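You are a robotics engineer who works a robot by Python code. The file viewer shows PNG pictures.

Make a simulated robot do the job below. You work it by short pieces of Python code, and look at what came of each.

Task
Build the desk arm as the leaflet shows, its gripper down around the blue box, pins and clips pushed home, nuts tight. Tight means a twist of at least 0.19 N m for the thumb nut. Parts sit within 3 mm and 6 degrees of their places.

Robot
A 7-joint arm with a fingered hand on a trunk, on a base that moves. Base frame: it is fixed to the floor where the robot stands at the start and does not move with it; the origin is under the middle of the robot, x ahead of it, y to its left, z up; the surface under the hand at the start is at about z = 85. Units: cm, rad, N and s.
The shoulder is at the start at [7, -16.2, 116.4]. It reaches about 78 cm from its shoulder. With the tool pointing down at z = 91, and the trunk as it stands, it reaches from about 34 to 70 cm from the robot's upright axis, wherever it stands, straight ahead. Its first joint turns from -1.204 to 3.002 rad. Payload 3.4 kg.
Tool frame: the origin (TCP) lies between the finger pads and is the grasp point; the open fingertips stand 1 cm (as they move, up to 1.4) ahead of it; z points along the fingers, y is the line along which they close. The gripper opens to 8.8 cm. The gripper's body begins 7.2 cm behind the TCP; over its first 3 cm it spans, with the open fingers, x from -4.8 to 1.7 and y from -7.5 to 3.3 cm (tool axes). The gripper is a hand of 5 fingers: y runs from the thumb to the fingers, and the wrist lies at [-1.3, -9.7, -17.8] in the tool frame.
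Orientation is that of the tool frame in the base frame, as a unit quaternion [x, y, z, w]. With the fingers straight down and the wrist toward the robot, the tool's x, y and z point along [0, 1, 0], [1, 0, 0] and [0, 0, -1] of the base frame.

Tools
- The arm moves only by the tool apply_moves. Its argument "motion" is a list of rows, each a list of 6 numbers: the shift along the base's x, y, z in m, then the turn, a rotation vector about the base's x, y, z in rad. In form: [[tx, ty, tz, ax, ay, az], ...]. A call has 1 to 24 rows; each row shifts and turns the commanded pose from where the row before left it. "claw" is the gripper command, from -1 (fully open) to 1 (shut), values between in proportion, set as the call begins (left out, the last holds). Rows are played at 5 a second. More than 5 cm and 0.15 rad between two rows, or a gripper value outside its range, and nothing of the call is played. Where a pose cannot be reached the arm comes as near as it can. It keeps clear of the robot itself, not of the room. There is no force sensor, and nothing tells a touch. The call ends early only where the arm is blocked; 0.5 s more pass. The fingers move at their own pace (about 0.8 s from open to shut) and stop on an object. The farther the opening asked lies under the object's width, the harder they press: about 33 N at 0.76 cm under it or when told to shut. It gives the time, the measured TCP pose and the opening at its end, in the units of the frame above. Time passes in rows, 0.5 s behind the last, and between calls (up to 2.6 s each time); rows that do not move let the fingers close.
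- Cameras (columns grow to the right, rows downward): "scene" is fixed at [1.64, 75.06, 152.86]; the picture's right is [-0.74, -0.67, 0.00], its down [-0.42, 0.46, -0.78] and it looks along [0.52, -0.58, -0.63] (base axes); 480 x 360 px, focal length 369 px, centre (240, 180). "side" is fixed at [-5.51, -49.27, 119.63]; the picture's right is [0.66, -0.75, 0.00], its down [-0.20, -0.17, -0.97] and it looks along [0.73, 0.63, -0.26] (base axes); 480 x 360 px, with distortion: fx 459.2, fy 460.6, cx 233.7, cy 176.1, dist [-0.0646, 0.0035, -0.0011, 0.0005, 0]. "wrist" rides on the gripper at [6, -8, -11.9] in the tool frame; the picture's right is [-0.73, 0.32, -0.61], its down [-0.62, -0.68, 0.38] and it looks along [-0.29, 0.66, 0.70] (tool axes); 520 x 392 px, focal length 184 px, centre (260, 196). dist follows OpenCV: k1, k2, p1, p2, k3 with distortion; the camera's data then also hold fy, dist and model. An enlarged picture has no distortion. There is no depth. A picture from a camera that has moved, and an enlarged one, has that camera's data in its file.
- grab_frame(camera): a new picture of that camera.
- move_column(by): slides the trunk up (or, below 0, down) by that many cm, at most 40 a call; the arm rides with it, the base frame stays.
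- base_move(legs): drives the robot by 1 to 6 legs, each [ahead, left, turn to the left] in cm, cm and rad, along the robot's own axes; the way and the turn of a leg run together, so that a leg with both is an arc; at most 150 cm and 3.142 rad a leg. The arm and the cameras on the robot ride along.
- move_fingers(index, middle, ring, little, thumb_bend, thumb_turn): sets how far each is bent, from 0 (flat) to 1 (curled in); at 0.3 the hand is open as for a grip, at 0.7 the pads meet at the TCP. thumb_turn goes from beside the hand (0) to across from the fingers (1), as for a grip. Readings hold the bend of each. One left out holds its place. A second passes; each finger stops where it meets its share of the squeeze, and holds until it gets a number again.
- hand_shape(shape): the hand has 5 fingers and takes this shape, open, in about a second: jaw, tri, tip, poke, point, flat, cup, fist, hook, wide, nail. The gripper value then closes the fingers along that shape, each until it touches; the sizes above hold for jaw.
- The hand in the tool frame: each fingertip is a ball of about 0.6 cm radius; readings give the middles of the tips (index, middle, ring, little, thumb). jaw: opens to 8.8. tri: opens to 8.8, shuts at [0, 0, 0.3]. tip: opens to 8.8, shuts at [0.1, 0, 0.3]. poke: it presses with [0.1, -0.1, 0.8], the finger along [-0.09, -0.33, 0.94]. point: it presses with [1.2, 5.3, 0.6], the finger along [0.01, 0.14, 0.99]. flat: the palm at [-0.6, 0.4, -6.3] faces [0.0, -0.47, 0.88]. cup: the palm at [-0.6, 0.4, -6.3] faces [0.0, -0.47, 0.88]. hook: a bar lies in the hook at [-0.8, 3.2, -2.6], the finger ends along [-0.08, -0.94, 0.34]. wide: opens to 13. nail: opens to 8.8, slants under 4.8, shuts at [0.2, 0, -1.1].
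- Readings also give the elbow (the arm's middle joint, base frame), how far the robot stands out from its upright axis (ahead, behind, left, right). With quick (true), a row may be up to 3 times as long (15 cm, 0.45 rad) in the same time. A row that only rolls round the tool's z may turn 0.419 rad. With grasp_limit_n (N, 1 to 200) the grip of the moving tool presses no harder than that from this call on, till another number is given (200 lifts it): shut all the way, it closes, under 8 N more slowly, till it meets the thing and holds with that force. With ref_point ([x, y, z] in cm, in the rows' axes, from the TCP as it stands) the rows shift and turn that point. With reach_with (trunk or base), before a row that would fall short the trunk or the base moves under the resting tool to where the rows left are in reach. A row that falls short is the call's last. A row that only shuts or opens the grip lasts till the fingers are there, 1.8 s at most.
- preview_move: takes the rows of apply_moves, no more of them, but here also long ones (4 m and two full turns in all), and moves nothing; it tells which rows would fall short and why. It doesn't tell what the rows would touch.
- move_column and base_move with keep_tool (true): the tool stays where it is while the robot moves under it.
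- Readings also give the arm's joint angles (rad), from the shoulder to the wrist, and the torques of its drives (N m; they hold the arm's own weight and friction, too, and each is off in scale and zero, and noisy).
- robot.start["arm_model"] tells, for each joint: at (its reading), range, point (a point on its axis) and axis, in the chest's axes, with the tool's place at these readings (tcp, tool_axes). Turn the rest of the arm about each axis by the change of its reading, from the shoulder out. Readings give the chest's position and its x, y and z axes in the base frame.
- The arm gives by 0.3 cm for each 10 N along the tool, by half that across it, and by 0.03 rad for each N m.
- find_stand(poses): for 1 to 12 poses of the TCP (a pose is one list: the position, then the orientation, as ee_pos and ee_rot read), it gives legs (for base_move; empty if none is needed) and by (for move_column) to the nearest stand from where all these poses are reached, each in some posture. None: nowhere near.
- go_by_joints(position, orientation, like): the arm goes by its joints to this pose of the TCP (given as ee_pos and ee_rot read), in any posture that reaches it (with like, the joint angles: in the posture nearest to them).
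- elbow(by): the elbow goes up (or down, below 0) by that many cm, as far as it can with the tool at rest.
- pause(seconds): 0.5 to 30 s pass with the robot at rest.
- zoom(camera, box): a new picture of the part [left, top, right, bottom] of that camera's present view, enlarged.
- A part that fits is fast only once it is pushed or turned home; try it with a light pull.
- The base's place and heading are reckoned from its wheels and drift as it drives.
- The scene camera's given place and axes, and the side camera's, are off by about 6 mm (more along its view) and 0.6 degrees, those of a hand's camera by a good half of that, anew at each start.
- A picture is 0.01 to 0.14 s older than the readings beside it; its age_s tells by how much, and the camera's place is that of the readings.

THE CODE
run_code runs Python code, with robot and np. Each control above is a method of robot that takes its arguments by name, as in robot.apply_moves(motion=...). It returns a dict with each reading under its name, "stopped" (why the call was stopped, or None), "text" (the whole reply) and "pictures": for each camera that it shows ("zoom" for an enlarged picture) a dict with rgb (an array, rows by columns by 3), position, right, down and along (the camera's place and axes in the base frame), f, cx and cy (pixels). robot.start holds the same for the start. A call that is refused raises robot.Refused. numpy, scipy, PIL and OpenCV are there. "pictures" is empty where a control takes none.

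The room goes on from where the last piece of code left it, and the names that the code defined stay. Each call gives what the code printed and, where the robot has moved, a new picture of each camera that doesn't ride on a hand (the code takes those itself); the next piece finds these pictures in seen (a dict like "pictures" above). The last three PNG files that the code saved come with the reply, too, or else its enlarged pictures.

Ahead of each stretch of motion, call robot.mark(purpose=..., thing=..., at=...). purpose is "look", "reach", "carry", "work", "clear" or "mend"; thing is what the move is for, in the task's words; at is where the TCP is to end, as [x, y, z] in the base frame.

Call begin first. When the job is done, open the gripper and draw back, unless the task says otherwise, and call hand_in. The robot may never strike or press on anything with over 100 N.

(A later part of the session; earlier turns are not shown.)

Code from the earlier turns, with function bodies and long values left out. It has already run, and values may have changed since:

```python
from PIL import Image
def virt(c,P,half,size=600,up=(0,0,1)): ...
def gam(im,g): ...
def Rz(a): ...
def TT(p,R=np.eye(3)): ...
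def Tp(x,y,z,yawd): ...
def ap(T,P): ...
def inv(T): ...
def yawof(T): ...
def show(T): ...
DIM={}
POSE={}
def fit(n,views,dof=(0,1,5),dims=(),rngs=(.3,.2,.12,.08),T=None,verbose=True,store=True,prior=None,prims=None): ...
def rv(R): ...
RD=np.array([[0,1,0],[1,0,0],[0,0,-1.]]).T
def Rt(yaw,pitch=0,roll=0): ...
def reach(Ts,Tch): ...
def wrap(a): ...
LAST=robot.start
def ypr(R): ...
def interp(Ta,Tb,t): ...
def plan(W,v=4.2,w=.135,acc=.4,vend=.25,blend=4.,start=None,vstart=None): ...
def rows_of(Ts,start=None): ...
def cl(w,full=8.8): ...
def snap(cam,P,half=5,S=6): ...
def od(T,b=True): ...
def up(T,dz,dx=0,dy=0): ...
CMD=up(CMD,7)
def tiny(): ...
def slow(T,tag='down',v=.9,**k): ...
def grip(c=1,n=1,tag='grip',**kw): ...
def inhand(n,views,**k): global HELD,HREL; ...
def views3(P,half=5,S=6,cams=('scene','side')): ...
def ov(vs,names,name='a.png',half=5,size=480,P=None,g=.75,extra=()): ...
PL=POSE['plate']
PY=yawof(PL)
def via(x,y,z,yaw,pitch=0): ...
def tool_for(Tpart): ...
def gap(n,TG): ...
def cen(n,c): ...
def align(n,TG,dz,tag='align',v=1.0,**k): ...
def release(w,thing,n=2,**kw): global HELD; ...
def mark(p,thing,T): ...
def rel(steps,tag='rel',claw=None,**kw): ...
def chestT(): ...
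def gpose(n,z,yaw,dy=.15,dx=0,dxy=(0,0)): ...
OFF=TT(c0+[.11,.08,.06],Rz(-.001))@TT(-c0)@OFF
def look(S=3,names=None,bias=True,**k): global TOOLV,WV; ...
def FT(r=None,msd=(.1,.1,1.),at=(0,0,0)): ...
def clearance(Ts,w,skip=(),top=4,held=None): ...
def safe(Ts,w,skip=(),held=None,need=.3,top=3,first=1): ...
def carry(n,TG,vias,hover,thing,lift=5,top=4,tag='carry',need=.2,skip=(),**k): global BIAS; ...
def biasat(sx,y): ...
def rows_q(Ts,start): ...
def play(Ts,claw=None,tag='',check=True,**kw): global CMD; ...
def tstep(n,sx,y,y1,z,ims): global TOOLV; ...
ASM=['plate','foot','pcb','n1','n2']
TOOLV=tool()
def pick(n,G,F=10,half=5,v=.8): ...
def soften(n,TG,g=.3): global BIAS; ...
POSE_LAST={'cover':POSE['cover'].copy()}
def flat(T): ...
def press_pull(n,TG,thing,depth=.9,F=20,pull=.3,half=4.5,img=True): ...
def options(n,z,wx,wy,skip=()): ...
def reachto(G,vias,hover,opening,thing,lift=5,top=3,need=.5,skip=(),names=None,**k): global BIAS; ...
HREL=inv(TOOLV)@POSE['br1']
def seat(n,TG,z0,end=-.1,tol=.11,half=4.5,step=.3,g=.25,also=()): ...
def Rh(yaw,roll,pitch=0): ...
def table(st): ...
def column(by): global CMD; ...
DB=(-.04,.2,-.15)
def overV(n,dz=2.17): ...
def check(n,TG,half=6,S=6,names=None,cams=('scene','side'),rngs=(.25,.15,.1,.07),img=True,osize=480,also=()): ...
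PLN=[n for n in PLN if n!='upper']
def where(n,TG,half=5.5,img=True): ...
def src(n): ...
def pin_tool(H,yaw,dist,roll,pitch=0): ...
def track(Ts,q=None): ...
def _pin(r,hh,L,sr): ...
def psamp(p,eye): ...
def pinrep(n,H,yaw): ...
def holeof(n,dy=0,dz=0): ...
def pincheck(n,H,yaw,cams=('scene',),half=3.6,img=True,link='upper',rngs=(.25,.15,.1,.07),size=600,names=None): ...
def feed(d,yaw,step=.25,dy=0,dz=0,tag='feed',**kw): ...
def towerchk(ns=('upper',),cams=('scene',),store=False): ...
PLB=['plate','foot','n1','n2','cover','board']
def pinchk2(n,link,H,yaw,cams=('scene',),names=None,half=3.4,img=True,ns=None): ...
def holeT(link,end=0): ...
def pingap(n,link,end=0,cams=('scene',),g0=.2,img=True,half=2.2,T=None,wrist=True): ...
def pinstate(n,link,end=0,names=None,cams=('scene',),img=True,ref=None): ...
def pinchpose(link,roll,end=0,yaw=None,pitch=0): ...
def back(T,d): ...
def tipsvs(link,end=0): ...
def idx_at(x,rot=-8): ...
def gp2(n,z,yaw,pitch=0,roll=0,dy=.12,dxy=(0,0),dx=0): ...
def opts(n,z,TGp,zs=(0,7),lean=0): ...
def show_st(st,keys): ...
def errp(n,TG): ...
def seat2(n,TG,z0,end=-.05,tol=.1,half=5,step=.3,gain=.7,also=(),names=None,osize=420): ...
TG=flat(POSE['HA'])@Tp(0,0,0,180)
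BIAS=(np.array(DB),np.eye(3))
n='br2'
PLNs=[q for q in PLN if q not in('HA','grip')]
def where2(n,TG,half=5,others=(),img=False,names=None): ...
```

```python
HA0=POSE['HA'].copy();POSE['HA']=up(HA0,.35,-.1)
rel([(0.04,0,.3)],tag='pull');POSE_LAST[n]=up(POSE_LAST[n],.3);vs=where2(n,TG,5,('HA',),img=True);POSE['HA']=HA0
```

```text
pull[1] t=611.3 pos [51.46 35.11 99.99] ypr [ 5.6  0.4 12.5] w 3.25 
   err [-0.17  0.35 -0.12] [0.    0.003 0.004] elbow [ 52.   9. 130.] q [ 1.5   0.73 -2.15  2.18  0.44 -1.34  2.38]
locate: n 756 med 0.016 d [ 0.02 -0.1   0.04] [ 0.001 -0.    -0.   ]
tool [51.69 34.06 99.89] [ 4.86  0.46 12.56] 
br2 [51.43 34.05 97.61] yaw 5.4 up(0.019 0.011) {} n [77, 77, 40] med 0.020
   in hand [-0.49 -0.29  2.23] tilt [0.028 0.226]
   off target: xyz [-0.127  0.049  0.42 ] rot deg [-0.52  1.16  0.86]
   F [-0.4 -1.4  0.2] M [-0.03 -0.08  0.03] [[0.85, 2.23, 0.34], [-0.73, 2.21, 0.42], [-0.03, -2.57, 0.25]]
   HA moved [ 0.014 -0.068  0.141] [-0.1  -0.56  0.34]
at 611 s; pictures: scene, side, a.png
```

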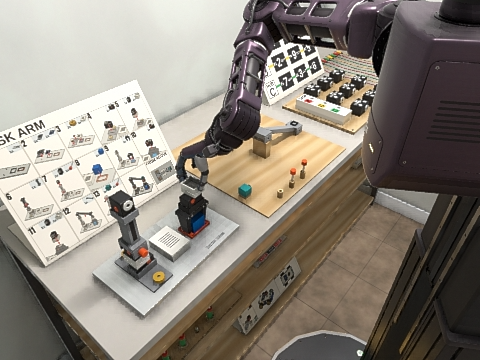

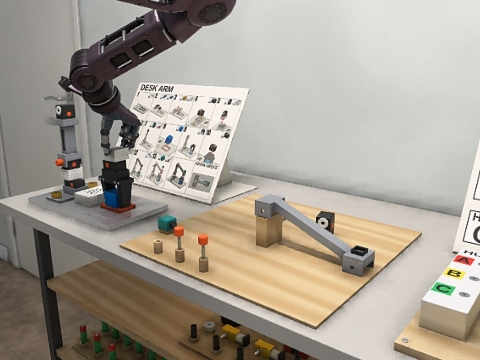

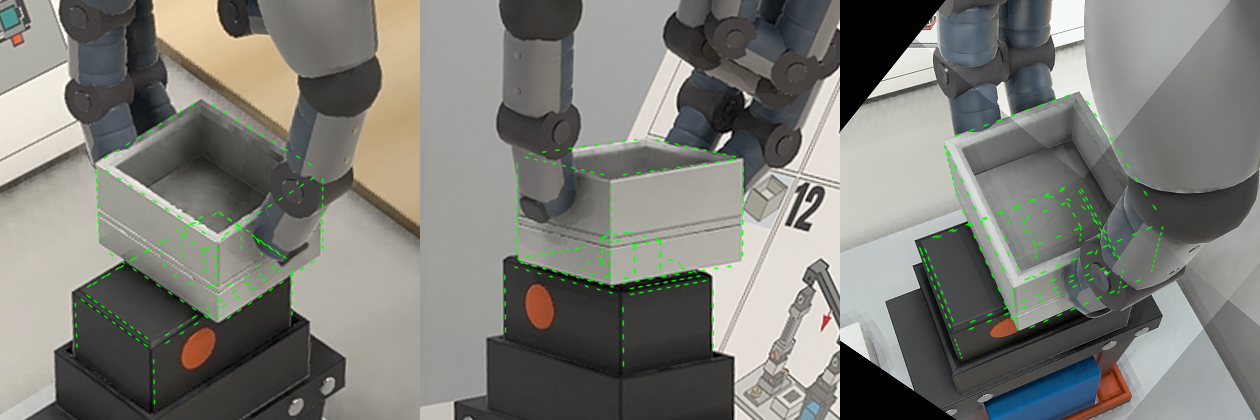

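```python
rel([(0.03,0,-.3),(0,0,-.25)],check=False)
release(5.3,'wrist bracket',n=1,grasp_limit_n=10)
ASM.append('br2');POSE['br2']=up(TG,-.03);look(names=PLNs)
vs=views3(cen('br2',WV),5);fit('br2',vs,dof=range(6));fit('HA',views3(cen('HA',WV),5),dof=range(6));fit('grip',views3(cen('grip',WV),7),dof=range(6))
for q in('grip','HA','br2'): print(q,np.round((inv(PL)@POSE[q])[:3,3],2),np.round(wrap(yawof(POSE[q])-PY),1))
PLN.append('br2')
options('V2',4.05,4.7,4.1)
# candidates: across x (hand 16 -> 4); the wheel discs sit on those faces
print(DIM['V'])
for y,y2 in ((16,4),(-74,-86),(106,94)):
    print(y,[reach([od(TT(ap(POSE['V2'],[0,0,4.05+d]),Rt(y,p,r)),False)],chestT())[0] for d in (0,6) for p,r in((0,0),(0,-10),(0,-20),(-8,-15))],reach([od(TT(ap(POSE['br2'],[0,0,5.1+d]),Rt(y2)),False) for d in (0,5)],chestT()))
ov(vs,['br2','HA'],half=5,size=400)
```

```text
rel[2] t=611.9 pos [51.58 35.11 99.53] ypr [ 5.6  0.4 12.5] w 3.25 
   err [-0.08  0.35 -0.03] [0.    0.003 0.004] elbow [ 52.   9. 130.] q [ 1.48  0.72 -2.15  2.17  0.43 -1.34  2.38]
open[1] t=613.2 pos [51.55 35.11 99.55] ypr [ 5.6  0.4 12.5] w 5.43 
   tips [[0.87, 3.19, 0.28], [-0.64, 3.27, 0.38], [0.02, -3.41, 0.31]]
locate: n 733 med 0.015 d [-0.01 -0.09  0.04] [ 0.002 -0.001 -0.001]
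tool [51.76 34.07 99.46] [ 4.84  0.5  12.57] bias [-0.11  0.26  0.03] [0.002 0.002 0.003]
br2 [51.54 34.05 97.12] yaw 5.4 up(0.004 0.008) {} n [75, 77, 51] med 0.015
HA [51.52 34.93 93.56] yaw -175.1 up(-0.016 0.014) {} n [41, 29, 38] med 0.012
grip [51.47 34.99 86.33] yaw 4.3 up(-0.002 -0.009) {} n [134, 130, 83] med 0.015
grip [ 0.03 -8.05 -0.  ] 0.2
HA [ 0.07 -8.13  7.23] -179.3
br2 [ 0.03 -9.   10.8 ] 1.2
V2 yaw 16 x reach [(3.33, 'fore'), (6.33, 'blk')]
V2 yaw 106 y ----- [(4.31, 'fore'), (4.49, 'blk')]
V2 yaw -164 x ----- [(2.78, 'fore'), (3.97, 'blk')]
V2 yaw -74 y reach [(3.49, 'fore'), (5.24, 'blk')]
{'sx': np.float64(3.3923295173851247), 'sy': np.float64(2.7899446930268357), 'h': np.float64(4.686352461435264), 'wz': np.float64(3.4815663799414875), 'r': np.float64(1.003723892377669), 'wt': np.float64(0.20861198529959732), 'b': np.float64(0.1664539415634279)}
16 [np.True_, np.True_, np.True_, np.True_, np.True_, np.True_, np.True_, np.True_] [ True  True]
-74 [np.True_, np.True_, np.True_, np.True_, np.True_, np.True_, np.True_, np.True_] [False False]
106 [np.False_, np.False_, np.False_, np.False_, np.False_, np.False_, np.False_, np.True_] [ True  True]
at 613 s; pictures: scene, side, a.png
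```

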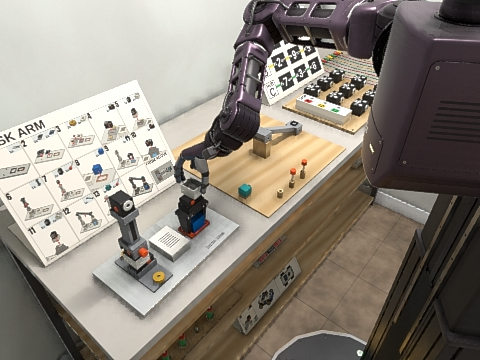

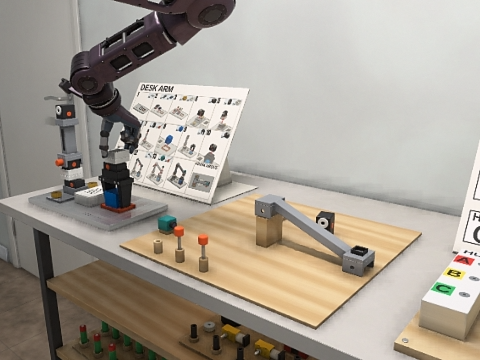

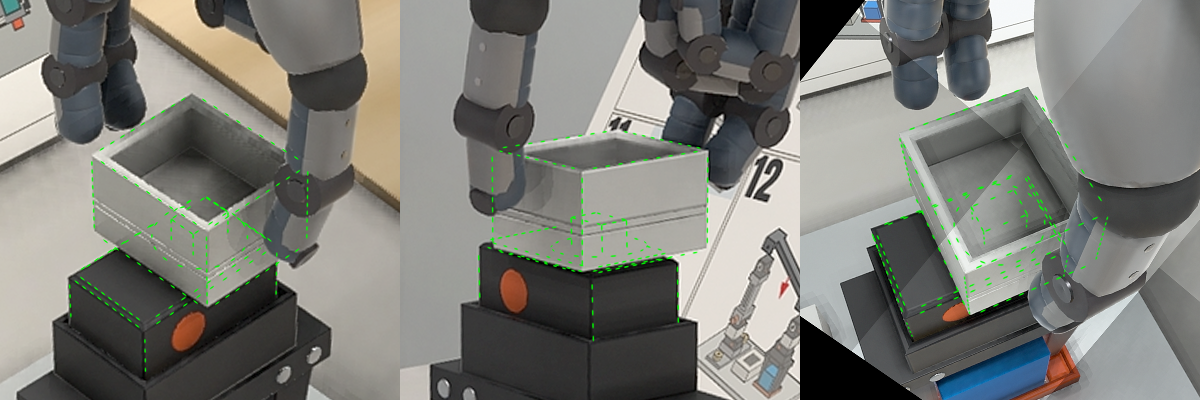

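```python
G=gpose('V2',3.8,yawof(POSE['V2']),.2)
reachto(G,[(61,14,105,12)],3.4,5.1,'wrist servo',lift=5,top=5,skip=('br2','HA','V2'),v=4.2,w=.13)
vs=views3(cen('V2',WV),4.5);fit('V2',vs);ov(vs,['V2'],half=4.5,size=440)
```

```text
clear [(4.38, 'fore', 14, [0.0, -3.3, -0.4]), (6.44, 'board', 14, [0.7, 3.2, 0.3]), (6.87, 'blk', 14, [0.0, -3.2, 0.2])]
reach[17] t=617.7 pos [69.09 -6.9  93.16] ypr [16.4  0.1 -0.1] w 5.14 
   err [-0.11  0.18  0.22] [-0.001 -0.001 -0.   ] elbow [ 42. -12. 130.] q [ 1.24  1.49 -2.12  1.29  2.1  -0.08 -0.26]
locate: n 318 med 0.013 d [ 0.14  0.   -0.13] [ 0.003  0.001 -0.001]
tool [68.94 -8.06 92.89] [15.69  0.07  0.09] bias [0.03 0.19 0.09] [ 0.002 -0.001 -0.001]
to go [-0.07  0.02 -3.64]
V2 [68.69 -8.09 85.45] yaw 15.8 up(0.000 0.000) {} n [93, 104, 129] med 0.018
at 618 s; pictures: scene, side, a.png
```

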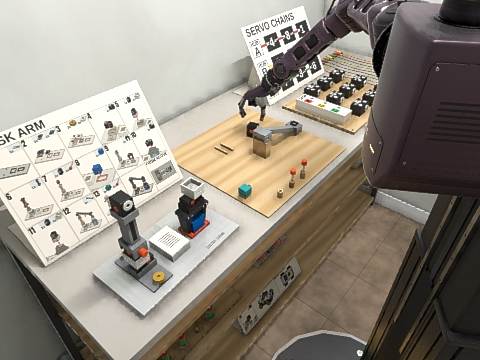

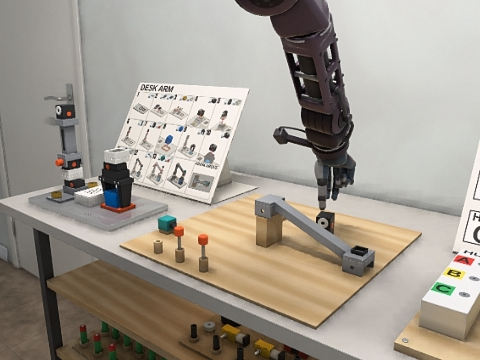

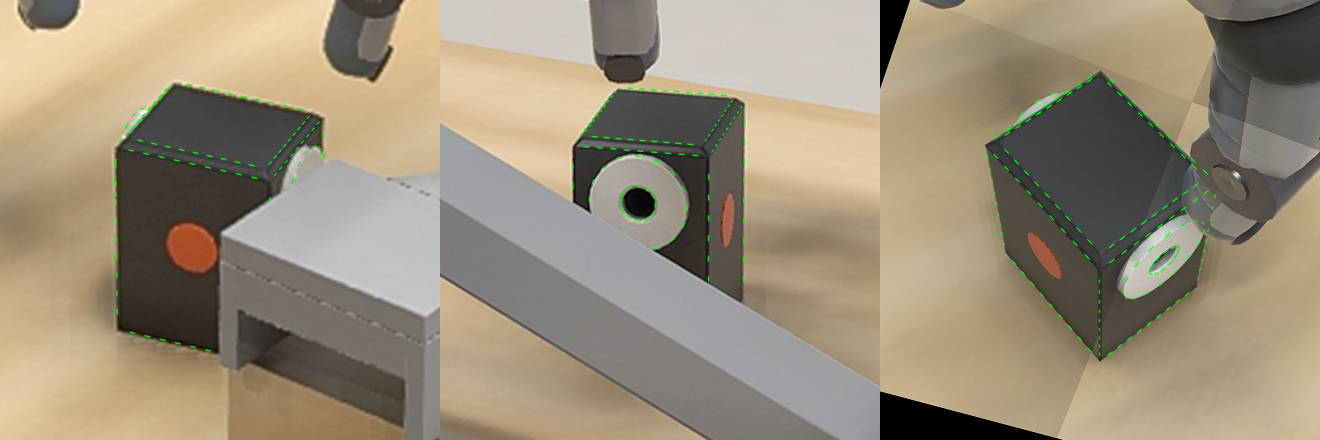

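```python
G=gpose('V2',3.8,yawof(POSE['V2']),.2)
BIAS=(BIAS[0]*[0,1,.3]+[-.04,0.02,0],BIAS[1])
slow(G,v=.75);grip(1,grasp_limit_n=10);look(names=[q for q in POSE if q!='V2']);vs=views3(cen('V2',WV),4.5);inhand('V2',vs)
ok=np.abs((RD@HREL[:3,:3])[:2,2]).max()<.07 and abs(LAST['gripper_width']-3.4)<.6
if ok:
    TG=flat(POSE['br2']);TG[:3,3]=ap(POSE['br2'],[0,0,1.03])
    carry('V2',TG,[(62,12,107,10)],3.8,'wrist servo',lift=11,top=2.5,v=4.0,w=.12)
    vs=check('V2',TG,5.5,6,names=PLN,also=('br2',),osize=440,rngs=(.4,.25,.15,.1,.07))
else: ov(vs,'V2',half=4.5,size=420)
```

```text
down[6] t=619.2 pos [69.08 -6.79 89.37] ypr [16.4  0.1 -0.1] w 5.14 
   err [-0.13  0.29  0.01] [ 0.001 -0.002 -0.002] elbow [ 42. -11. 127.] q [ 0.63  1.4  -1.52  1.17  2.48 -0.07 -0.69]
grip[1] t=620.9 pos [69.08 -6.78 89.37] ypr [16.4  0.1 -0.1] w 3.26 
   tips [[0.73, 2.1, 0.41], [-0.7, 2.12, 0.28], [0.02, -2.41, 0.18]]
locate: n 170 med 0.010 d [-0.   -0.1  -0.06] [ 0.002  0.001 -0.001]
tool [68.79 -8.03 89.18] [15.69  0.07  0.04] bias [-0.13  0.21 -0.05] [ 0.003 -0.002 -0.003]
V2 [68.50 -8.04 85.48] yaw 15.1 up(0.036 -0.012) {} n [90, 73, 57] med 0.020
   in hand [ 0.06 -0.28  3.7 ] tilt [ 0.032 -0.021]
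hover [ 51.7   34.09 105.66] [ 6.1  1.8 -1.2]
   clear [(2.56, 'br2', 16, [-1.3, -1.6, 3.5]), (3.73, 'board', 0, [-1.1, 1.4, 3.6]), (4.29, 'table', 0, [-1.1, 1.4, 3.6])]
   clear [(5.24, 'br2', 9, [1.5, 0.1, 3.5]), (5.34, 'fore', 0, [1.2, -2.0, 3.5]), (7.34, 'HA', 9, [1.5, -1.6, 3.5])]
carry[18] t=625.0 pos [ 51.5   35.24 106.14] ypr [ 6.8  1.5 -1.2] w 3.21 
   err [-0.02  0.4   0.19] [-0.002  0.005  0.   ] elbow [ 52.  16. 140.] q [ 1.88  0.48 -2.35  2.2   0.86 -1.35  2.37]
locate: n 1009 med 0.018 d [-0.04 -0.08 -0.08] [ 0.001  0.002 -0.   ]
tool [ 51.67  34.21 105.92] [ 6.13  1.47 -1.13] bias [-0.06  0.33  0.11] [ 0.     0.007 -0.   ]
V2 [51.45 34.12 102.19] yaw 5.2 up(0.016 0.028) {} n [134, 115, 58] med 0.016
   in hand [-0.   -0.33  3.73] tilt [0.044 0.007]
   off target: xyz [-0.085  0.064  4.033] rot deg [-1.54  1.05 -0.23]
   tips [[0.73, 2.1, 0.41], [-0.86, 2.09, 0.33], [0.02, -2.31, 0.25]]
at 625 s; pictures: scene, side, a.png
```

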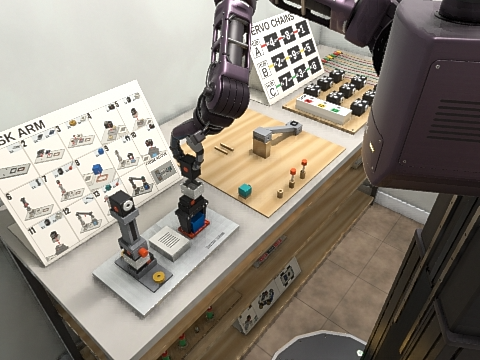

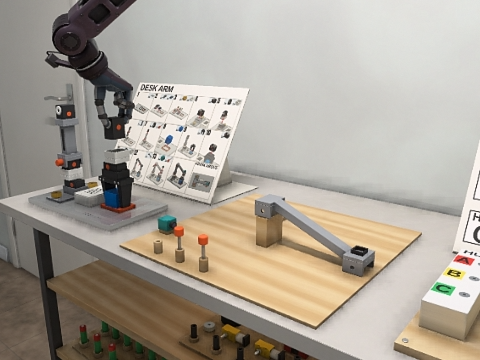

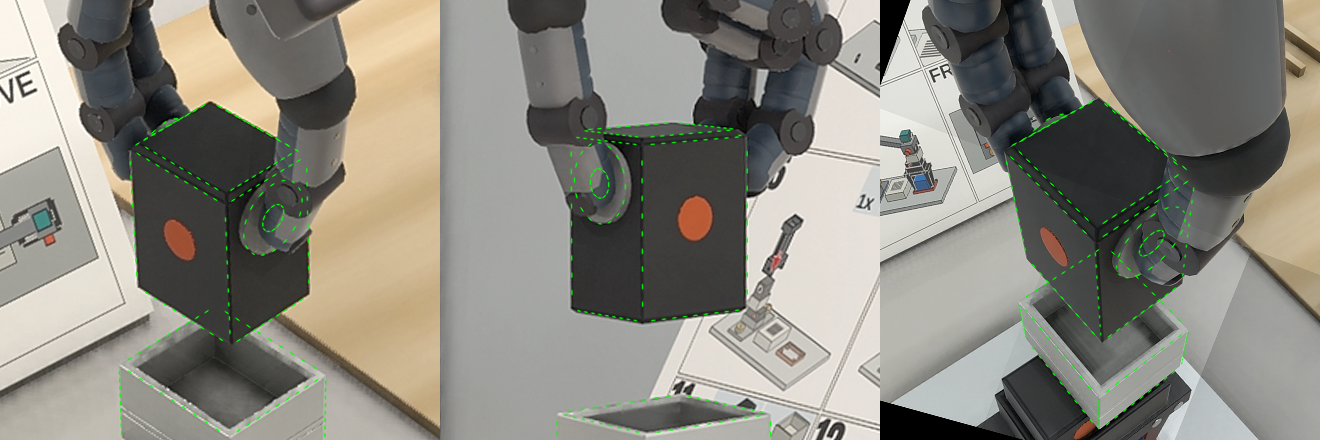

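```python
TG=TT(TG[:3,3],Rz(np.radians(4.8)))
align('V2',TG,1.95,v=.6)
vs=check('V2',TG,5.5,6,names=PLN,img=False);e=errp('V2',TG)
if np.abs(e[:2]).max()<.11:
    dz=-.08-e[2];k=int(np.ceil(abs(dz)/.3));rel([(-.4*e[0],-.4*e[1],-.15)]+[(0,0,(dz+.15)/k)]*k,tag='insert');print(FT());vs=check('V2',TG,5.5,6,names=PLN,osize=420,also=('br2',))
else: vs=seat2('V2',TG,e[2]-.1,end=-.08,half=5.5,also=('br2',))
```

```text
align[5] t=627.0 pos [ 51.52  35.   103.89] ypr [6.5 3.  0.2] w 3.21 
   err [-0.03  0.32  0.02] [-0.002 -0.001  0.002] elbow [ 52.  16. 138.] q [ 1.83  0.47 -2.38  2.2   0.76 -1.36  2.44]
locate: n 943 med 0.018 d [-0.01  0.03  0.08] [ 0.     0.002 -0.003]
tool [ 51.73  34.08 103.83] [5.59 2.92 0.26] bias [-0.04  0.35  0.1 ] [-0.002  0.    -0.001]
V2 [51.56 34.09 100.09] yaw 4.7 up(-0.005 -0.000) {} n [135, 111, 59] med 0.019
   in hand [ 0.01 -0.35  3.73] tilt [0.046 0.005]
   off target: xyz [0.026 0.027 1.934] rot deg [-0.02 -0.27 -0.1 ]
   tips [[0.73, 2.1, 0.41], [-0.86, 2.09, 0.33], [0.02, -2.31, 0.25]]
insert[8] t=629.1 pos [ 51.38  34.97 101.95] ypr [6.5 3.  0.2] w 3.24 
   err [-0.16  0.3   0.09] [-0.002 -0.001  0.002] elbow [ 52.  17. 137.] q [ 1.76  0.46 -2.39  2.16  0.71 -1.36  2.46]
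F [-0.   0.6  3.5] M [-0.07  0.05 -0.02]
locate: n 901 med 0.020 d [0.12 0.06 0.07] [-0.     0.003 -0.003]
tool [ 51.72  34.08 101.88] [5.6  2.85 0.23] bias [-0.04  0.37  0.16] [-0.003  0.002 -0.001]
V2 [51.54 34.01 98.19] yaw 6.7 up(-0.005 0.005) {} n [112, 85, 34] med 0.019
   in hand [-0.07 -0.36  3.68] tilt [0.045 0.01 ]
   off target: xyz [-0.003 -0.047  0.031] rot deg [-0.33 -0.25  1.9 ]
   tips [[0.84, 2.07, 0.32], [-0.86, 2.09, 0.33], [-0.04, -2.28, 0.22]]
at 629 s; pictures: scene, side, t.png, a.png
```

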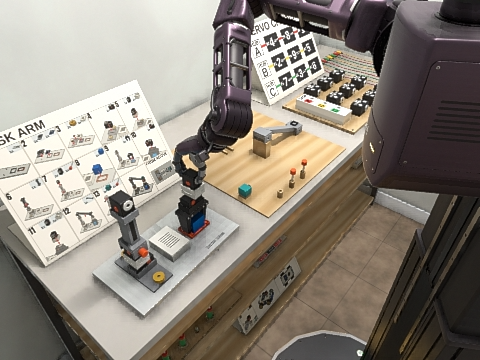

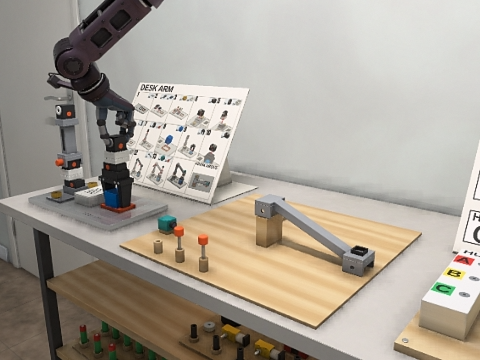

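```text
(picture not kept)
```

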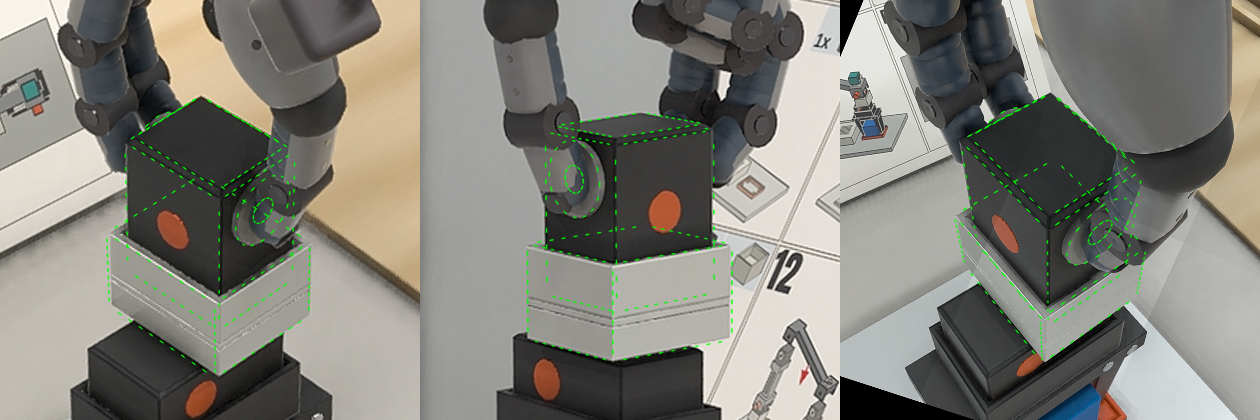

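```python
rel([(0,0,-.06,0,0,-2.0)],check=False)
release(5.1,'wrist servo',n=1)
ASM.append('V2');look(names=PLB+['upper','cam','p2'])
vs=views3(cen('V2',WV),5);fit('V2',vs,dof=range(6));fit('br2',views3(cen('br2',WV),5),dof=range(6));fit('grip',views3(cen('grip',WV),7),dof=range(6))
fit('V1',views3(cen('V1',WV),5),dof=range(6));fit('upper',views3(cen('upper',WV),7.5),dof=range(6))
for q in('grip','br2','V2','upper','V1'): print(q,np.round((inv(PL)@POSE[q])[:3,3],2),np.round(wrap(yawof(POSE[q])-PY),1))
PLN.append('V2')
ov(vs,['V2','br2'],half=5,size=400)
```

```text
rel[1] t=629.6 pos [ 51.33  34.92 101.96] ypr [4.3 2.9 0.1] w 3.16 
   err [-0.21  0.25  0.16] [-0.006  0.    -0.001] elbow [ 52.  17. 137.] q [ 1.76  0.46 -2.38  2.15  0.74 -1.38  2.48]
open[1] t=631.1 pos [ 51.52  34.96 101.66] ypr [4.4 2.9 0.2] w 5.11 
   tips [[0.81, 3.14, 0.28], [-0.65, 3.2, 0.34], [-0.03, -3.27, 0.2]]
locate: n 525 med 0.014 d [-0.03 -0.02  0.1 ] [ 0.002  0.002 -0.001]
tool [ 51.7   33.99 101.63] [3.61 2.84 0.35] bias [-0.05  0.28 -0.04] [-0.001  0.002 -0.001]
V2 [51.57 33.97 98.19] yaw 5.2 up(0.001 0.005) {} n [120, 98, 63] med 0.013
br2 [51.53 33.99 97.17] yaw 6.0 up(-0.008 0.004) {} n [62, 65, 48] med 0.011
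grip [51.48 34.94 86.31] yaw 4.0 up(-0.003 -0.002) {} n [133, 131, 130] med 0.011
V1 [50.20 51.97 103.81] yaw 3.6 up(0.002 0.012) {} n [122, 101, 0] med 0.020
upper [50.23 51.98 93.75] yaw 3.3 up(0.000 -0.001) {} n [144, 139, 60] med 0.012
grip [ 0.04 -8.11 -0.02] -0.2
br2 [ 0.02 -9.07 10.85] 1.8
V2 [ 0.05 -9.09 11.86] 1.0
upper [0.03 8.98 7.42] -0.9
V1 [ 0.    8.97 17.48] -0.6
at 631 s; pictures: scene, side, a.png
```

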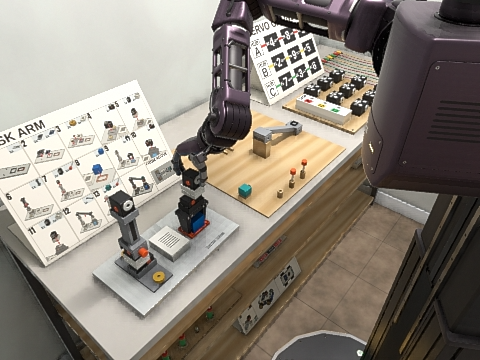

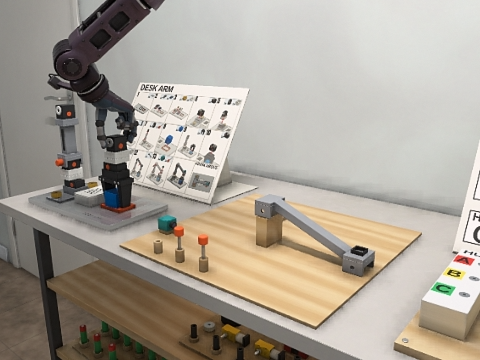

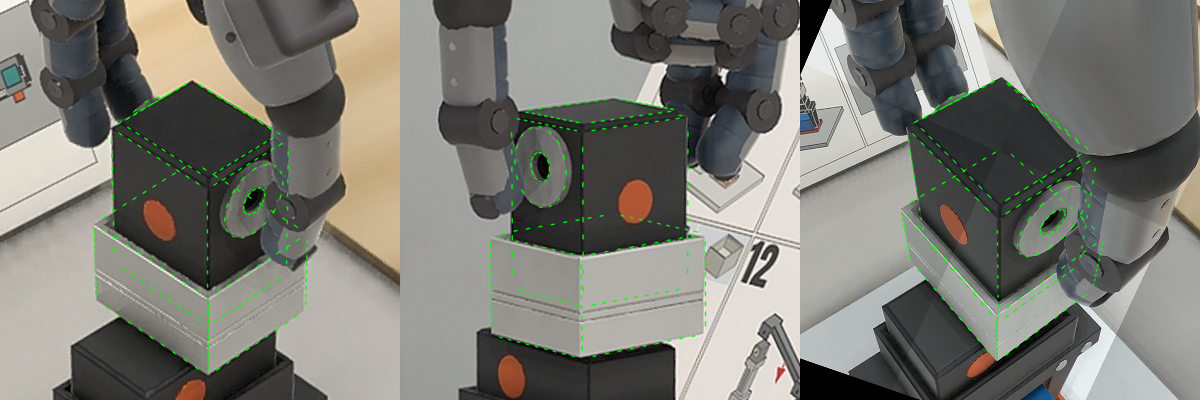

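```python
d=DIM['fore'];FH={0:(d['L']/2,d['dz']+d['hz']),1:(-d['L']/2,d['hz'])}
def foreTG():
    a=ap(POSE['V1'],[0,0,3.48]);b=ap(POSE['V2'],[0,0,3.48]);v=a-b;yaw=np.degrees(np.arctan2(-v[0],v[1]));m=(a+b)/2
    return Tp(m[0],m[1],m[2]-d['dz']/2-1.29,yaw)
TG=foreTG();print(show(TG))
BIAS=(np.array(DB),np.eye(3));yf=yawof(POSE['fore'])
for roll in (0,10,20):
    G=gp2('fore',5.08-.1,yf,0,roll,dy=.2,dxy=(0,-.25));Hh=inv(G)@POSE['fore']
    print('roll',roll,[(a[0],a[1],a[3]) for a in clearance([up(G,q) for q in (8,4,0)],3.8,('board','table'),3)])
    T1=plan([up(CMD,5),via(57,12,106,3),od(up(G,8)),od(up(G,3.2))],blend=6,vend=.12,acc=.3,w=.145,v=4.6)
    Hp=up(TG,5)@inv(Hh);k1=track(T1+[od(G)]);print(np.round(k1[-1],2))
    for dz in (0,6,11):
        T2=plan([od(up(G,14)),od(TT([55,20,114],Rt(3,0,roll))),od(up(Hp,2)),od(Hp),od(up(Hp,-5))],start=od(up(G,dz)),blend=6,vend=.12,acc=.3)
        k=track([up(T,-dz) for T in T2],k1[-1,:7]);print('  ',dz,'maxerr %.3f'%k[:,7].max(),np.round(k[-6,:7],2),np.round(k[-1,:7],2))
tiny()
```

```text
[50.89 43.00 100.37] yaw 4.3 up(0.000 0.000)
roll 0 [(0.51, 'fore', [0.0, -2.5, 0.2]), (6.71, 'blk', [0.7, 3.0, -0.6]), (12.41, 'p3', [6.2, -8.3, -12.2])]
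[ 1.52  1.67 -2.54  1.59 -0.15 -0.28  2.1   0.  ]
   0 maxerr 0.026 [ 2.03  0.46 -2.21  2.12  1.13 -1.35  2.22] [ 1.83  0.28 -2.24  1.93  1.03 -1.31  2.31]
   6 maxerr 0.000 [ 1.83  0.47 -2.21  2.09  0.95 -1.38  2.28] [ 1.63  0.27 -2.23  1.83  0.88 -1.33  2.33]
   11 maxerr 0.000 [ 1.68  0.46 -2.22  2.02  0.82 -1.38  2.31] [ 1.49  0.26 -2.23  1.72  0.77 -1.31  2.33]
roll 10 [(0.51, 'fore', [0.0, -2.5, 0.2]), (6.74, 'blk', [0.7, 2.5, 0.3]), (13.88, 'st2', [0.7, 2.5, 0.3])]
[ 1.42  1.65 -2.52  1.48  1.85  0.18  0.23  0.  ]
   0 maxerr 0.696 [-0.82  2.54  0.13  2.27  2.83  0.58  0.19] [-1.12  2.54  0.39  2.14  2.83  0.81  0.02]
   6 maxerr 1.012 [-1.06  2.54  0.2   2.23  2.83  0.77  0.12] [-1.12  2.54  0.27  2.11  2.83  0.58  0.13]
   11 maxerr 0.921 [-1.12  2.54  0.29  2.16  2.83  0.9   0.02] [-1.12  2.54  0.24  2.1   2.83  0.53  0.14]
roll 20 [(0.51, 'fore', [0.0, -2.5, 0.2]), (6.77, 'blk', [0.7, 2.5, 0.3]), (13.94, 'st2', [0.7, 2.5, 0.3])]
[ 2.51  2.33 -2.52  1.33  1.53 -0.71 -0.24  0.  ]
   0 maxerr 0.000 [ 2.03  0.65 -2.29  2.29  0.78 -1.17  2.5 ] [ 1.8   0.46 -2.29  2.11  0.64 -1.18  2.63]
   6 maxerr 0.000 [ 1.82  0.66 -2.28  2.24  0.58 -1.21  2.55] [ 1.6   0.45 -2.27  2.    0.49 -1.19  2.64]
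   11 maxerr 1.569 [ 2.94  2.54 -2.54  2.48  1.11 -1.38  0.75] [ 2.94  2.54 -2.54  2.48  1.14 -1.38  0.76]
at 631 s; pictures: t.png
```

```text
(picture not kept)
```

```python
for roll in (0,8,15,20):
    G=gp2('fore',5.08-.1,yf,0,roll,dy=.2,dxy=(0,-.25));Hh=inv(G)@POSE['fore'];Hp=up(TG,5)@inv(Hh)
    T1=plan([up(CMD,5),od(TT([57,12,106],Rt(3,0,roll/2))),od(up(G,8)),od(up(G,3.2))],blend=6,vend=.12,acc=.3,w=.145,v=4.6)
    T2=plan([od(up(G,14)),od(TT([55,20,114],Rt(3,0,roll))),od(up(Hp,2)),od(Hp),od(up(Hp,-5))],start=od(G),blend=6,vend=.12,acc=.3)
    seq=T1[1::2]+[od(G)]+T2[1::2]+[T2[-1]]
    print(roll,len(seq),robot.preview_move(motion=rows_of(seq))['text'][:260].split('\n')[0])
tiny()
```

```text
0 21 would fall short: row 15 (row 15: joint 6 at its end (1 is at the shoulder); short by 5.8 cm and 0.0 rad; another posture of the arm reaches the last pose; with reach_with the robot looks for a place from which the rows are in reach)
8 21 would fall short: row 9 (row 9: joint 3 at its end (1 is at the shoulder); short by 1.8 cm and 0.0 rad; another posture of the arm reaches the last pose; with reach_with the robot looks for a place from which the rows are in reach)
15 21 every row is in reach
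20 21 every row is in reach
at 631 s; pictures: scene, side, t.png
```

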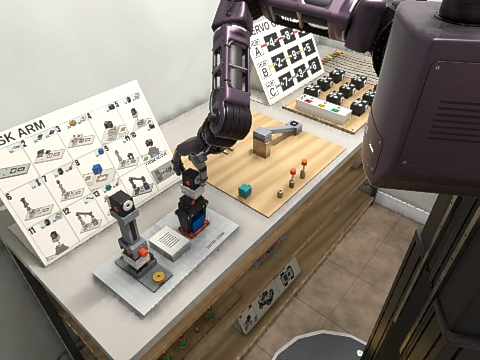

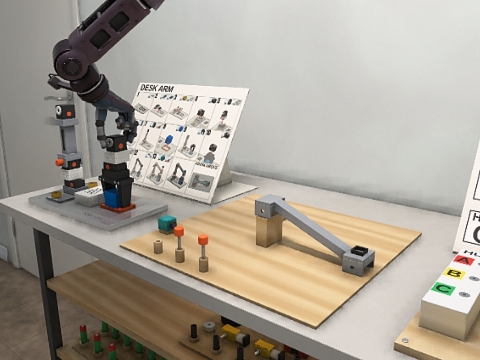

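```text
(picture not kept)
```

```python
FR=19
G=gp2('fore',5.08-.09,yf,0,FR,dy=.2,dxy=(0,-.25))
mark('reach','forearm',G);BIAS=(np.array(DB),np.eye(3))
Ts=plan([up(CMD,5),od(TT([57,12,106],Rt(3,0,FR*.7))),od(up(G,8.5)),od(up(G,3.6))],blend=6,vend=.12,acc=.3,w=.13,v=4.0);safe(Ts,3.8,('V2','br2'),need=1,first=2)
play(Ts,claw=cl(3.8),tag='reach');look();print('to go',np.round(G[:3,3]-TOOLV[:3,3],2))
vs=views3(cen('fore',WV),12);fit('fore',vs,dof=range(6));ov(vs,['fore'],half=12,size=520)
```

```text
clear [(2.48, 'fore', 15, [0.0, -2.5, 0.2]), (7.59, 'blk', 15, [0.7, 2.5, 0.3]), (7.91, 'board', 15, [-0.7, 2.5, 0.3])]
reach[18] t=636.0 pos [60.17 -9.58 94.6 ] ypr [ 1.6 -0.1 19.1] w 3.82 
   err [-0.13  0.44 -0.01] [ 0.002  0.002 -0.003] elbow [ 30. -18. 128.] q [ 1.9   1.96 -2.55  1.51  2.07 -0.24 -0.24]
locate: n 313 med 0.008 d [ 0.09 -0.12 -0.04] [-0.001 -0.002 -0.002]
tool [ 59.94 -10.75  94.43] [ 0.8  -0.05 19.06] bias [-0.04  0.33 -0.05] [ 0.001  0.001 -0.005]
to go [-0.01 -0.12 -3.7 ]
fore [59.72 -10.52 85.45] yaw 1.1 up(0.001 0.000) {} n [226, 225, 187] med 0.010
at 636 s; pictures: scene, side, a.png
```

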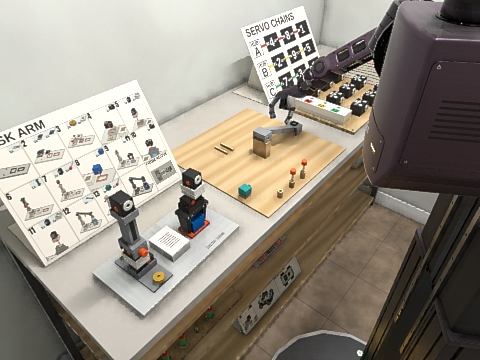

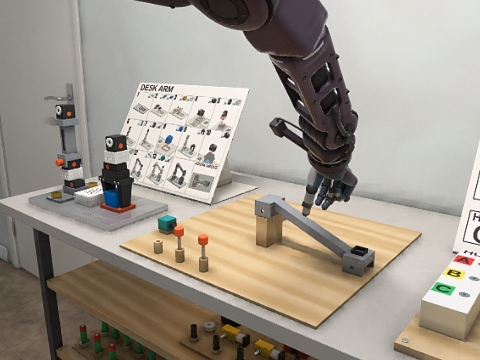

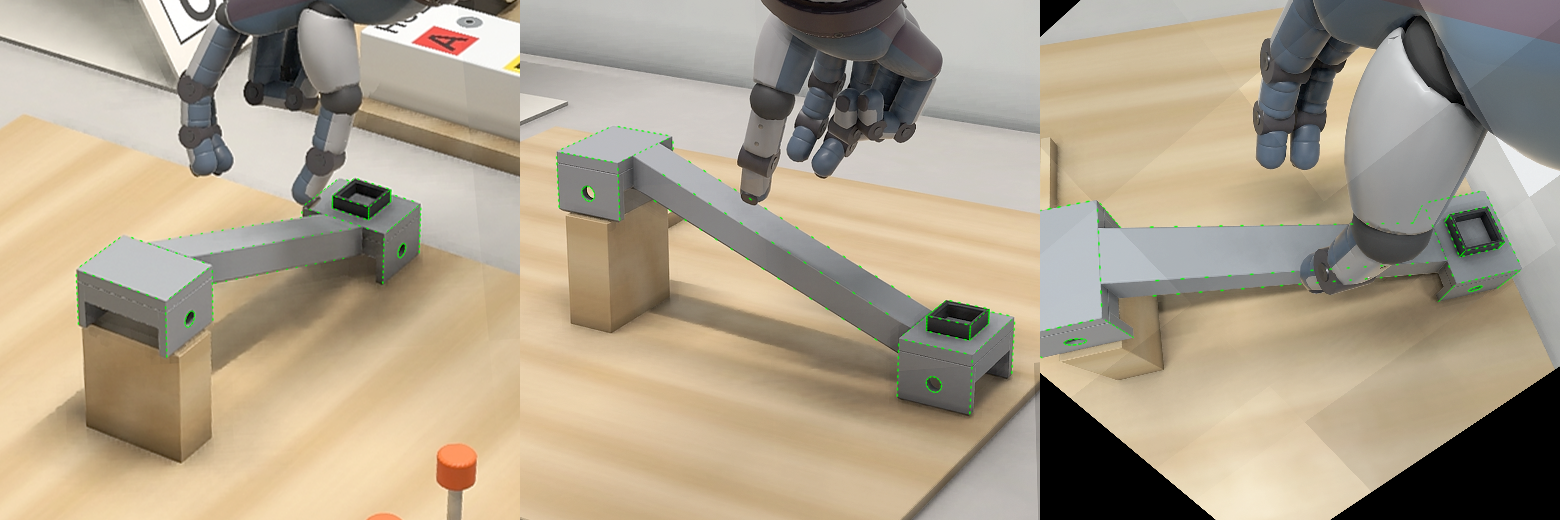

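```python
yf=yawof(POSE['fore']);G=gp2('fore',5.08-.09,yf,0,FR,dy=.17,dxy=(0,-.25))
slow(G,v=.7)
look(bias=False);print('to go',np.round(G[:3,3]-TOOLV[:3,3],2))
if np.abs(G[:3,3]-TOOLV[:3,3]).max()<.3:
    grip(1,grasp_limit_n=12);look(names=[q for q in POSE if q!='fore']);vs=views3(cen('fore',WV),12);inhand('fore',vs);print(FT())
ov(vs,['fore'],half=11,size=480)
```

```text
down[7] t=638.1 pos [60.19 -9.74 90.91] ypr [ 1.9  0.1 19. ] w 3.82 
   err [-0.07  0.4   0.  ] [ 0.    -0.    -0.004] elbow [ 26. -15. 117.] q [ 2.44  2.3  -2.56  1.39  1.52 -0.63 -0.18]
locate: n 279 med 0.008 d [-0.07 -0.13 -0.03] [ 0.001 -0.    -0.002]
tool [ 59.79 -10.93  90.74] [ 1.07  0.07 19.01] 
to go [ 0.11  0.06 -0.02]
grip[1] t=639.5 pos [60.16 -9.74 90.92] ypr [ 2.   0.3 18.8] w 1.71 
   tips [[0.75, 1.38, 0.35], [-0.7, 1.4, 0.34], [0.0, -1.76, 0.33]]
locate: n 91 med 0.005 d [ 0.   -0.06  0.01] [ 0.002  0.002 -0.002]
tool [ 59.84 -10.85  90.79] [ 1.19  0.15 18.94] bias [-0.09  0.35  0.02] [-0.    -0.002 -0.004]
fore [59.57 -10.45 85.45] yaw 1.4 up(0.001 -0.000) {} n [219, 223, 183] med 0.016
   in hand [-1.35 -0.28  5.19] tilt [0.003 0.324]
F [ 1.5 -1.1 -0.8] M [-0.04  0.05  0.19]
at 639 s; pictures: scene, side, a.png
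```

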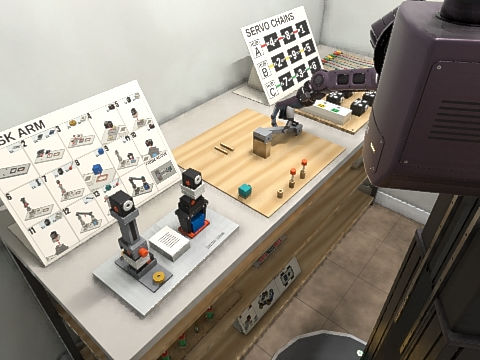

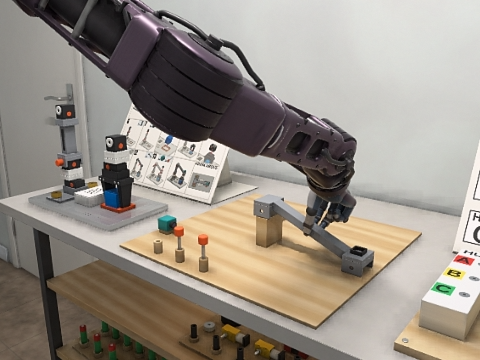

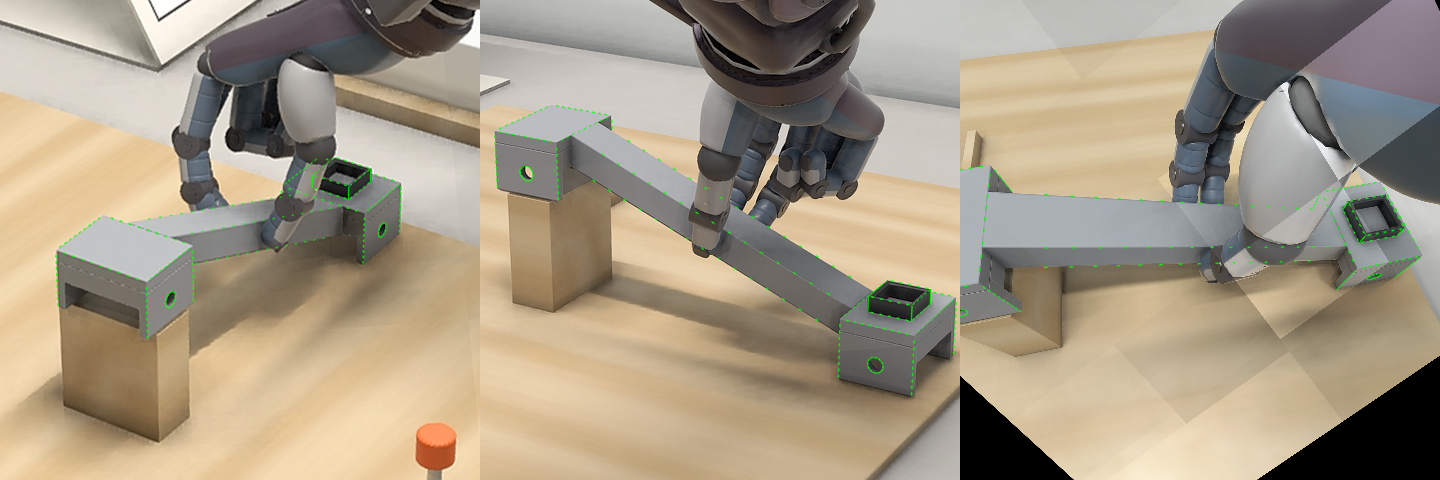

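```python
TG=foreTG();BIAS=(np.array(DB),np.eye(3));Hp=tool_for(up(TG,4.6));print(np.round(Hp[:3,3],2),np.round(ypr(Hp[:3,:3]),1))
def mk(lift,p):
    mid=interp(TOOLV,Hp,.5);mid[:3,3]=p
    return plan([up(CMD,lift),od(mid),od(up(Hp,2)),od(Hp)],blend=7,vend=.12,acc=.25,v=3.9,w=.12)
for lift,p in ((12,[57,16,112.5]),(8,[58,12,111]),(16,[56,20,113])):
    Ts=mk(lift,p);print(len(Ts),robot.preview_move(motion=rows_of(Ts))['text'][:200].split('\n')[0],[(a[0],a[1]) for a in clearance([OFF@T for T in Ts[2:]],2.2,(),3,'fore')])
print(np.round(track(Ts)[::2],2));tiny()
```

```text
[ 51.18  42.61 110.32] [ 4.1  0.2 18.9]
22 every row is in reach [(2.69, 'V2'), (2.71, 'V1'), (5.68, 'br2')]
21 every row is in reach [(2.69, 'V2'), (2.71, 'V1'), (5.68, 'br2')]
23 every row is in reach [(2.69, 'V2'), (2.71, 'V1'), (5.65, 'blk')]
[[ 2.43  2.29 -2.54  1.39  1.53 -0.65 -0.18  0.  ]
 [ 2.29  2.25 -2.4   1.52  1.51 -0.7  -0.04  0.  ]
 [ 2.12  2.22 -2.15  1.7   1.48 -0.82  0.14  0.  ]
 [ 2.05  2.2  -2.06  1.96  1.32 -0.89  0.46  0.  ]
 [ 2.08  2.12 -2.12  2.18  1.1  -0.95  0.82  0.  ]
 [ 2.16  1.95 -2.24  2.34  0.92 -1.04  1.19  0.  ]
 [ 2.24  1.65 -2.41  2.43  0.79 -1.1   1.61  0.  ]
 [ 2.18  1.24 -2.45  2.44  0.7  -1.11  2.08  0.  ]
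 [ 2.05  0.9  -2.33  2.38  0.72 -1.17  2.35  0.  ]
 [ 1.97  0.64 -2.23  2.26  0.8  -1.21  2.47  0.  ]
 [ 1.93  0.5  -2.18  2.16  0.84 -1.22  2.5   0.  ]
 [ 1.89  0.49 -2.2   2.14  0.79 -1.22  2.52  0.  ]]
at 639 s; pictures: scene, side, t.png
```

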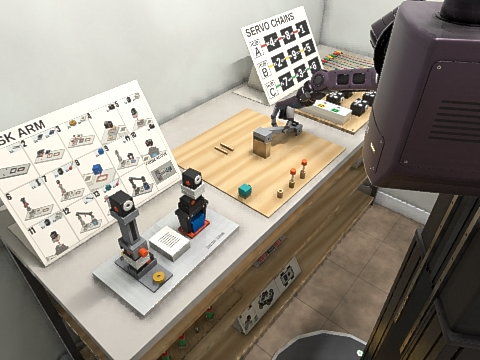

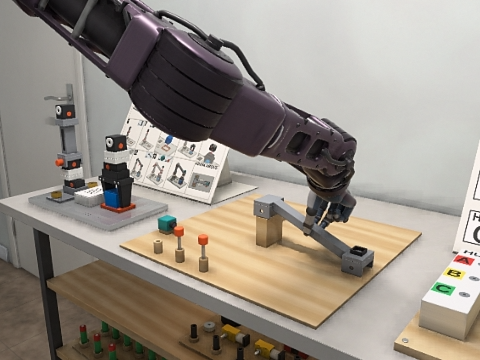

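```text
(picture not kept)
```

```python
mark('carry','forearm',tool_for(TG))
Ts=mk(12,[59,14,112.5]);i=next(j for j,T in enumerate(Ts) if (OFF@T)[1,3]>11);print(i,len(Ts))
play(Ts[:i+1],tag='carry');REST=Ts[i+1:]
look(bias=False);vs=views3(cen('fore',WV),12);inhand('fore',vs,rngs=(.6,.4,.25,.15,.1));ov(vs,['fore'],half=11,size=420)
```

```text
10 22
carry[11] t=642.2 pos [ 58.9   14.14 111.93] ypr [ 3.   0.  18.9] w 1.61 
   err [0.06 0.37 0.03] [-0.001  0.002 -0.005] elbow [ 37. -16. 130.] q [ 1.98  1.74 -2.12  2.32  0.88 -1.    1.41]
locate: n 544 med 0.025 d [ 0.02  0.02 -0.04] [-0.001  0.003 -0.002]
tool [ 58.89  13.13 111.76] [ 2.21 -0.14 18.83] 
fore [58.62 13.62 106.47] yaw 2.4 up(0.025 -0.016) {} n [221, 216, 183] med 0.014
   in hand [-1.23 -0.23  5.17] tilt [0.022 0.307]
at 642 s; pictures: scene, side, a.png
```

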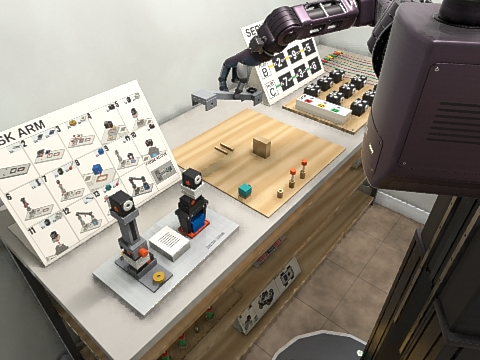

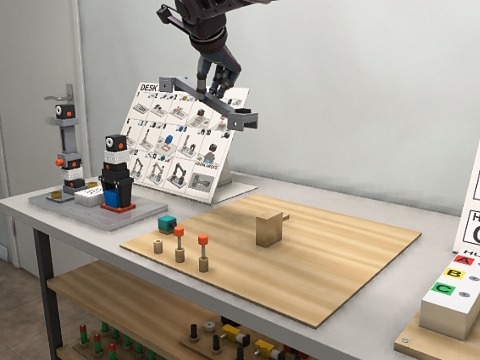

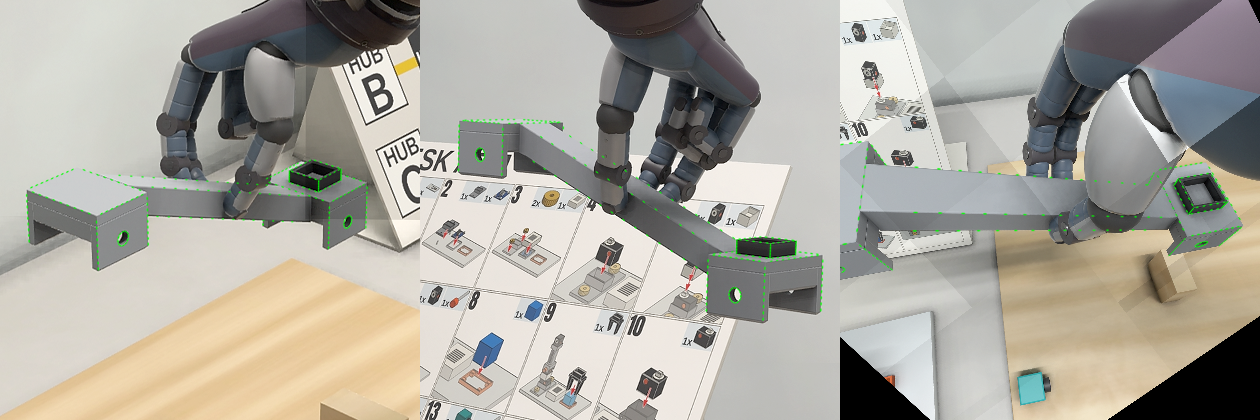

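```python
vb=[snap(c,POSE['blk'][:3,3]+[0,0,3],6) for c in('scene','side')];ov(vb,'blk',name='b.png',half=5,size=400)
fit('blk',vb,store=False)
ims=[]
for e in (0,1):
    P=ap(POSE['fore'],[0,FH[e][0],FH[e][1]]);ims.append(np.hstack([virt(c,P,4,450)['rgb'] for c in views3(P,4.5)]))
Image.fromarray(gam(np.vstack(ims),.7)).save('a.png')
```

```text
blk [59.52 -1.50 85.36] yaw 1.5 up(0.000 0.000) {} n [49, 20] med 0.037
at 642 s; pictures: b.png, a.png
```

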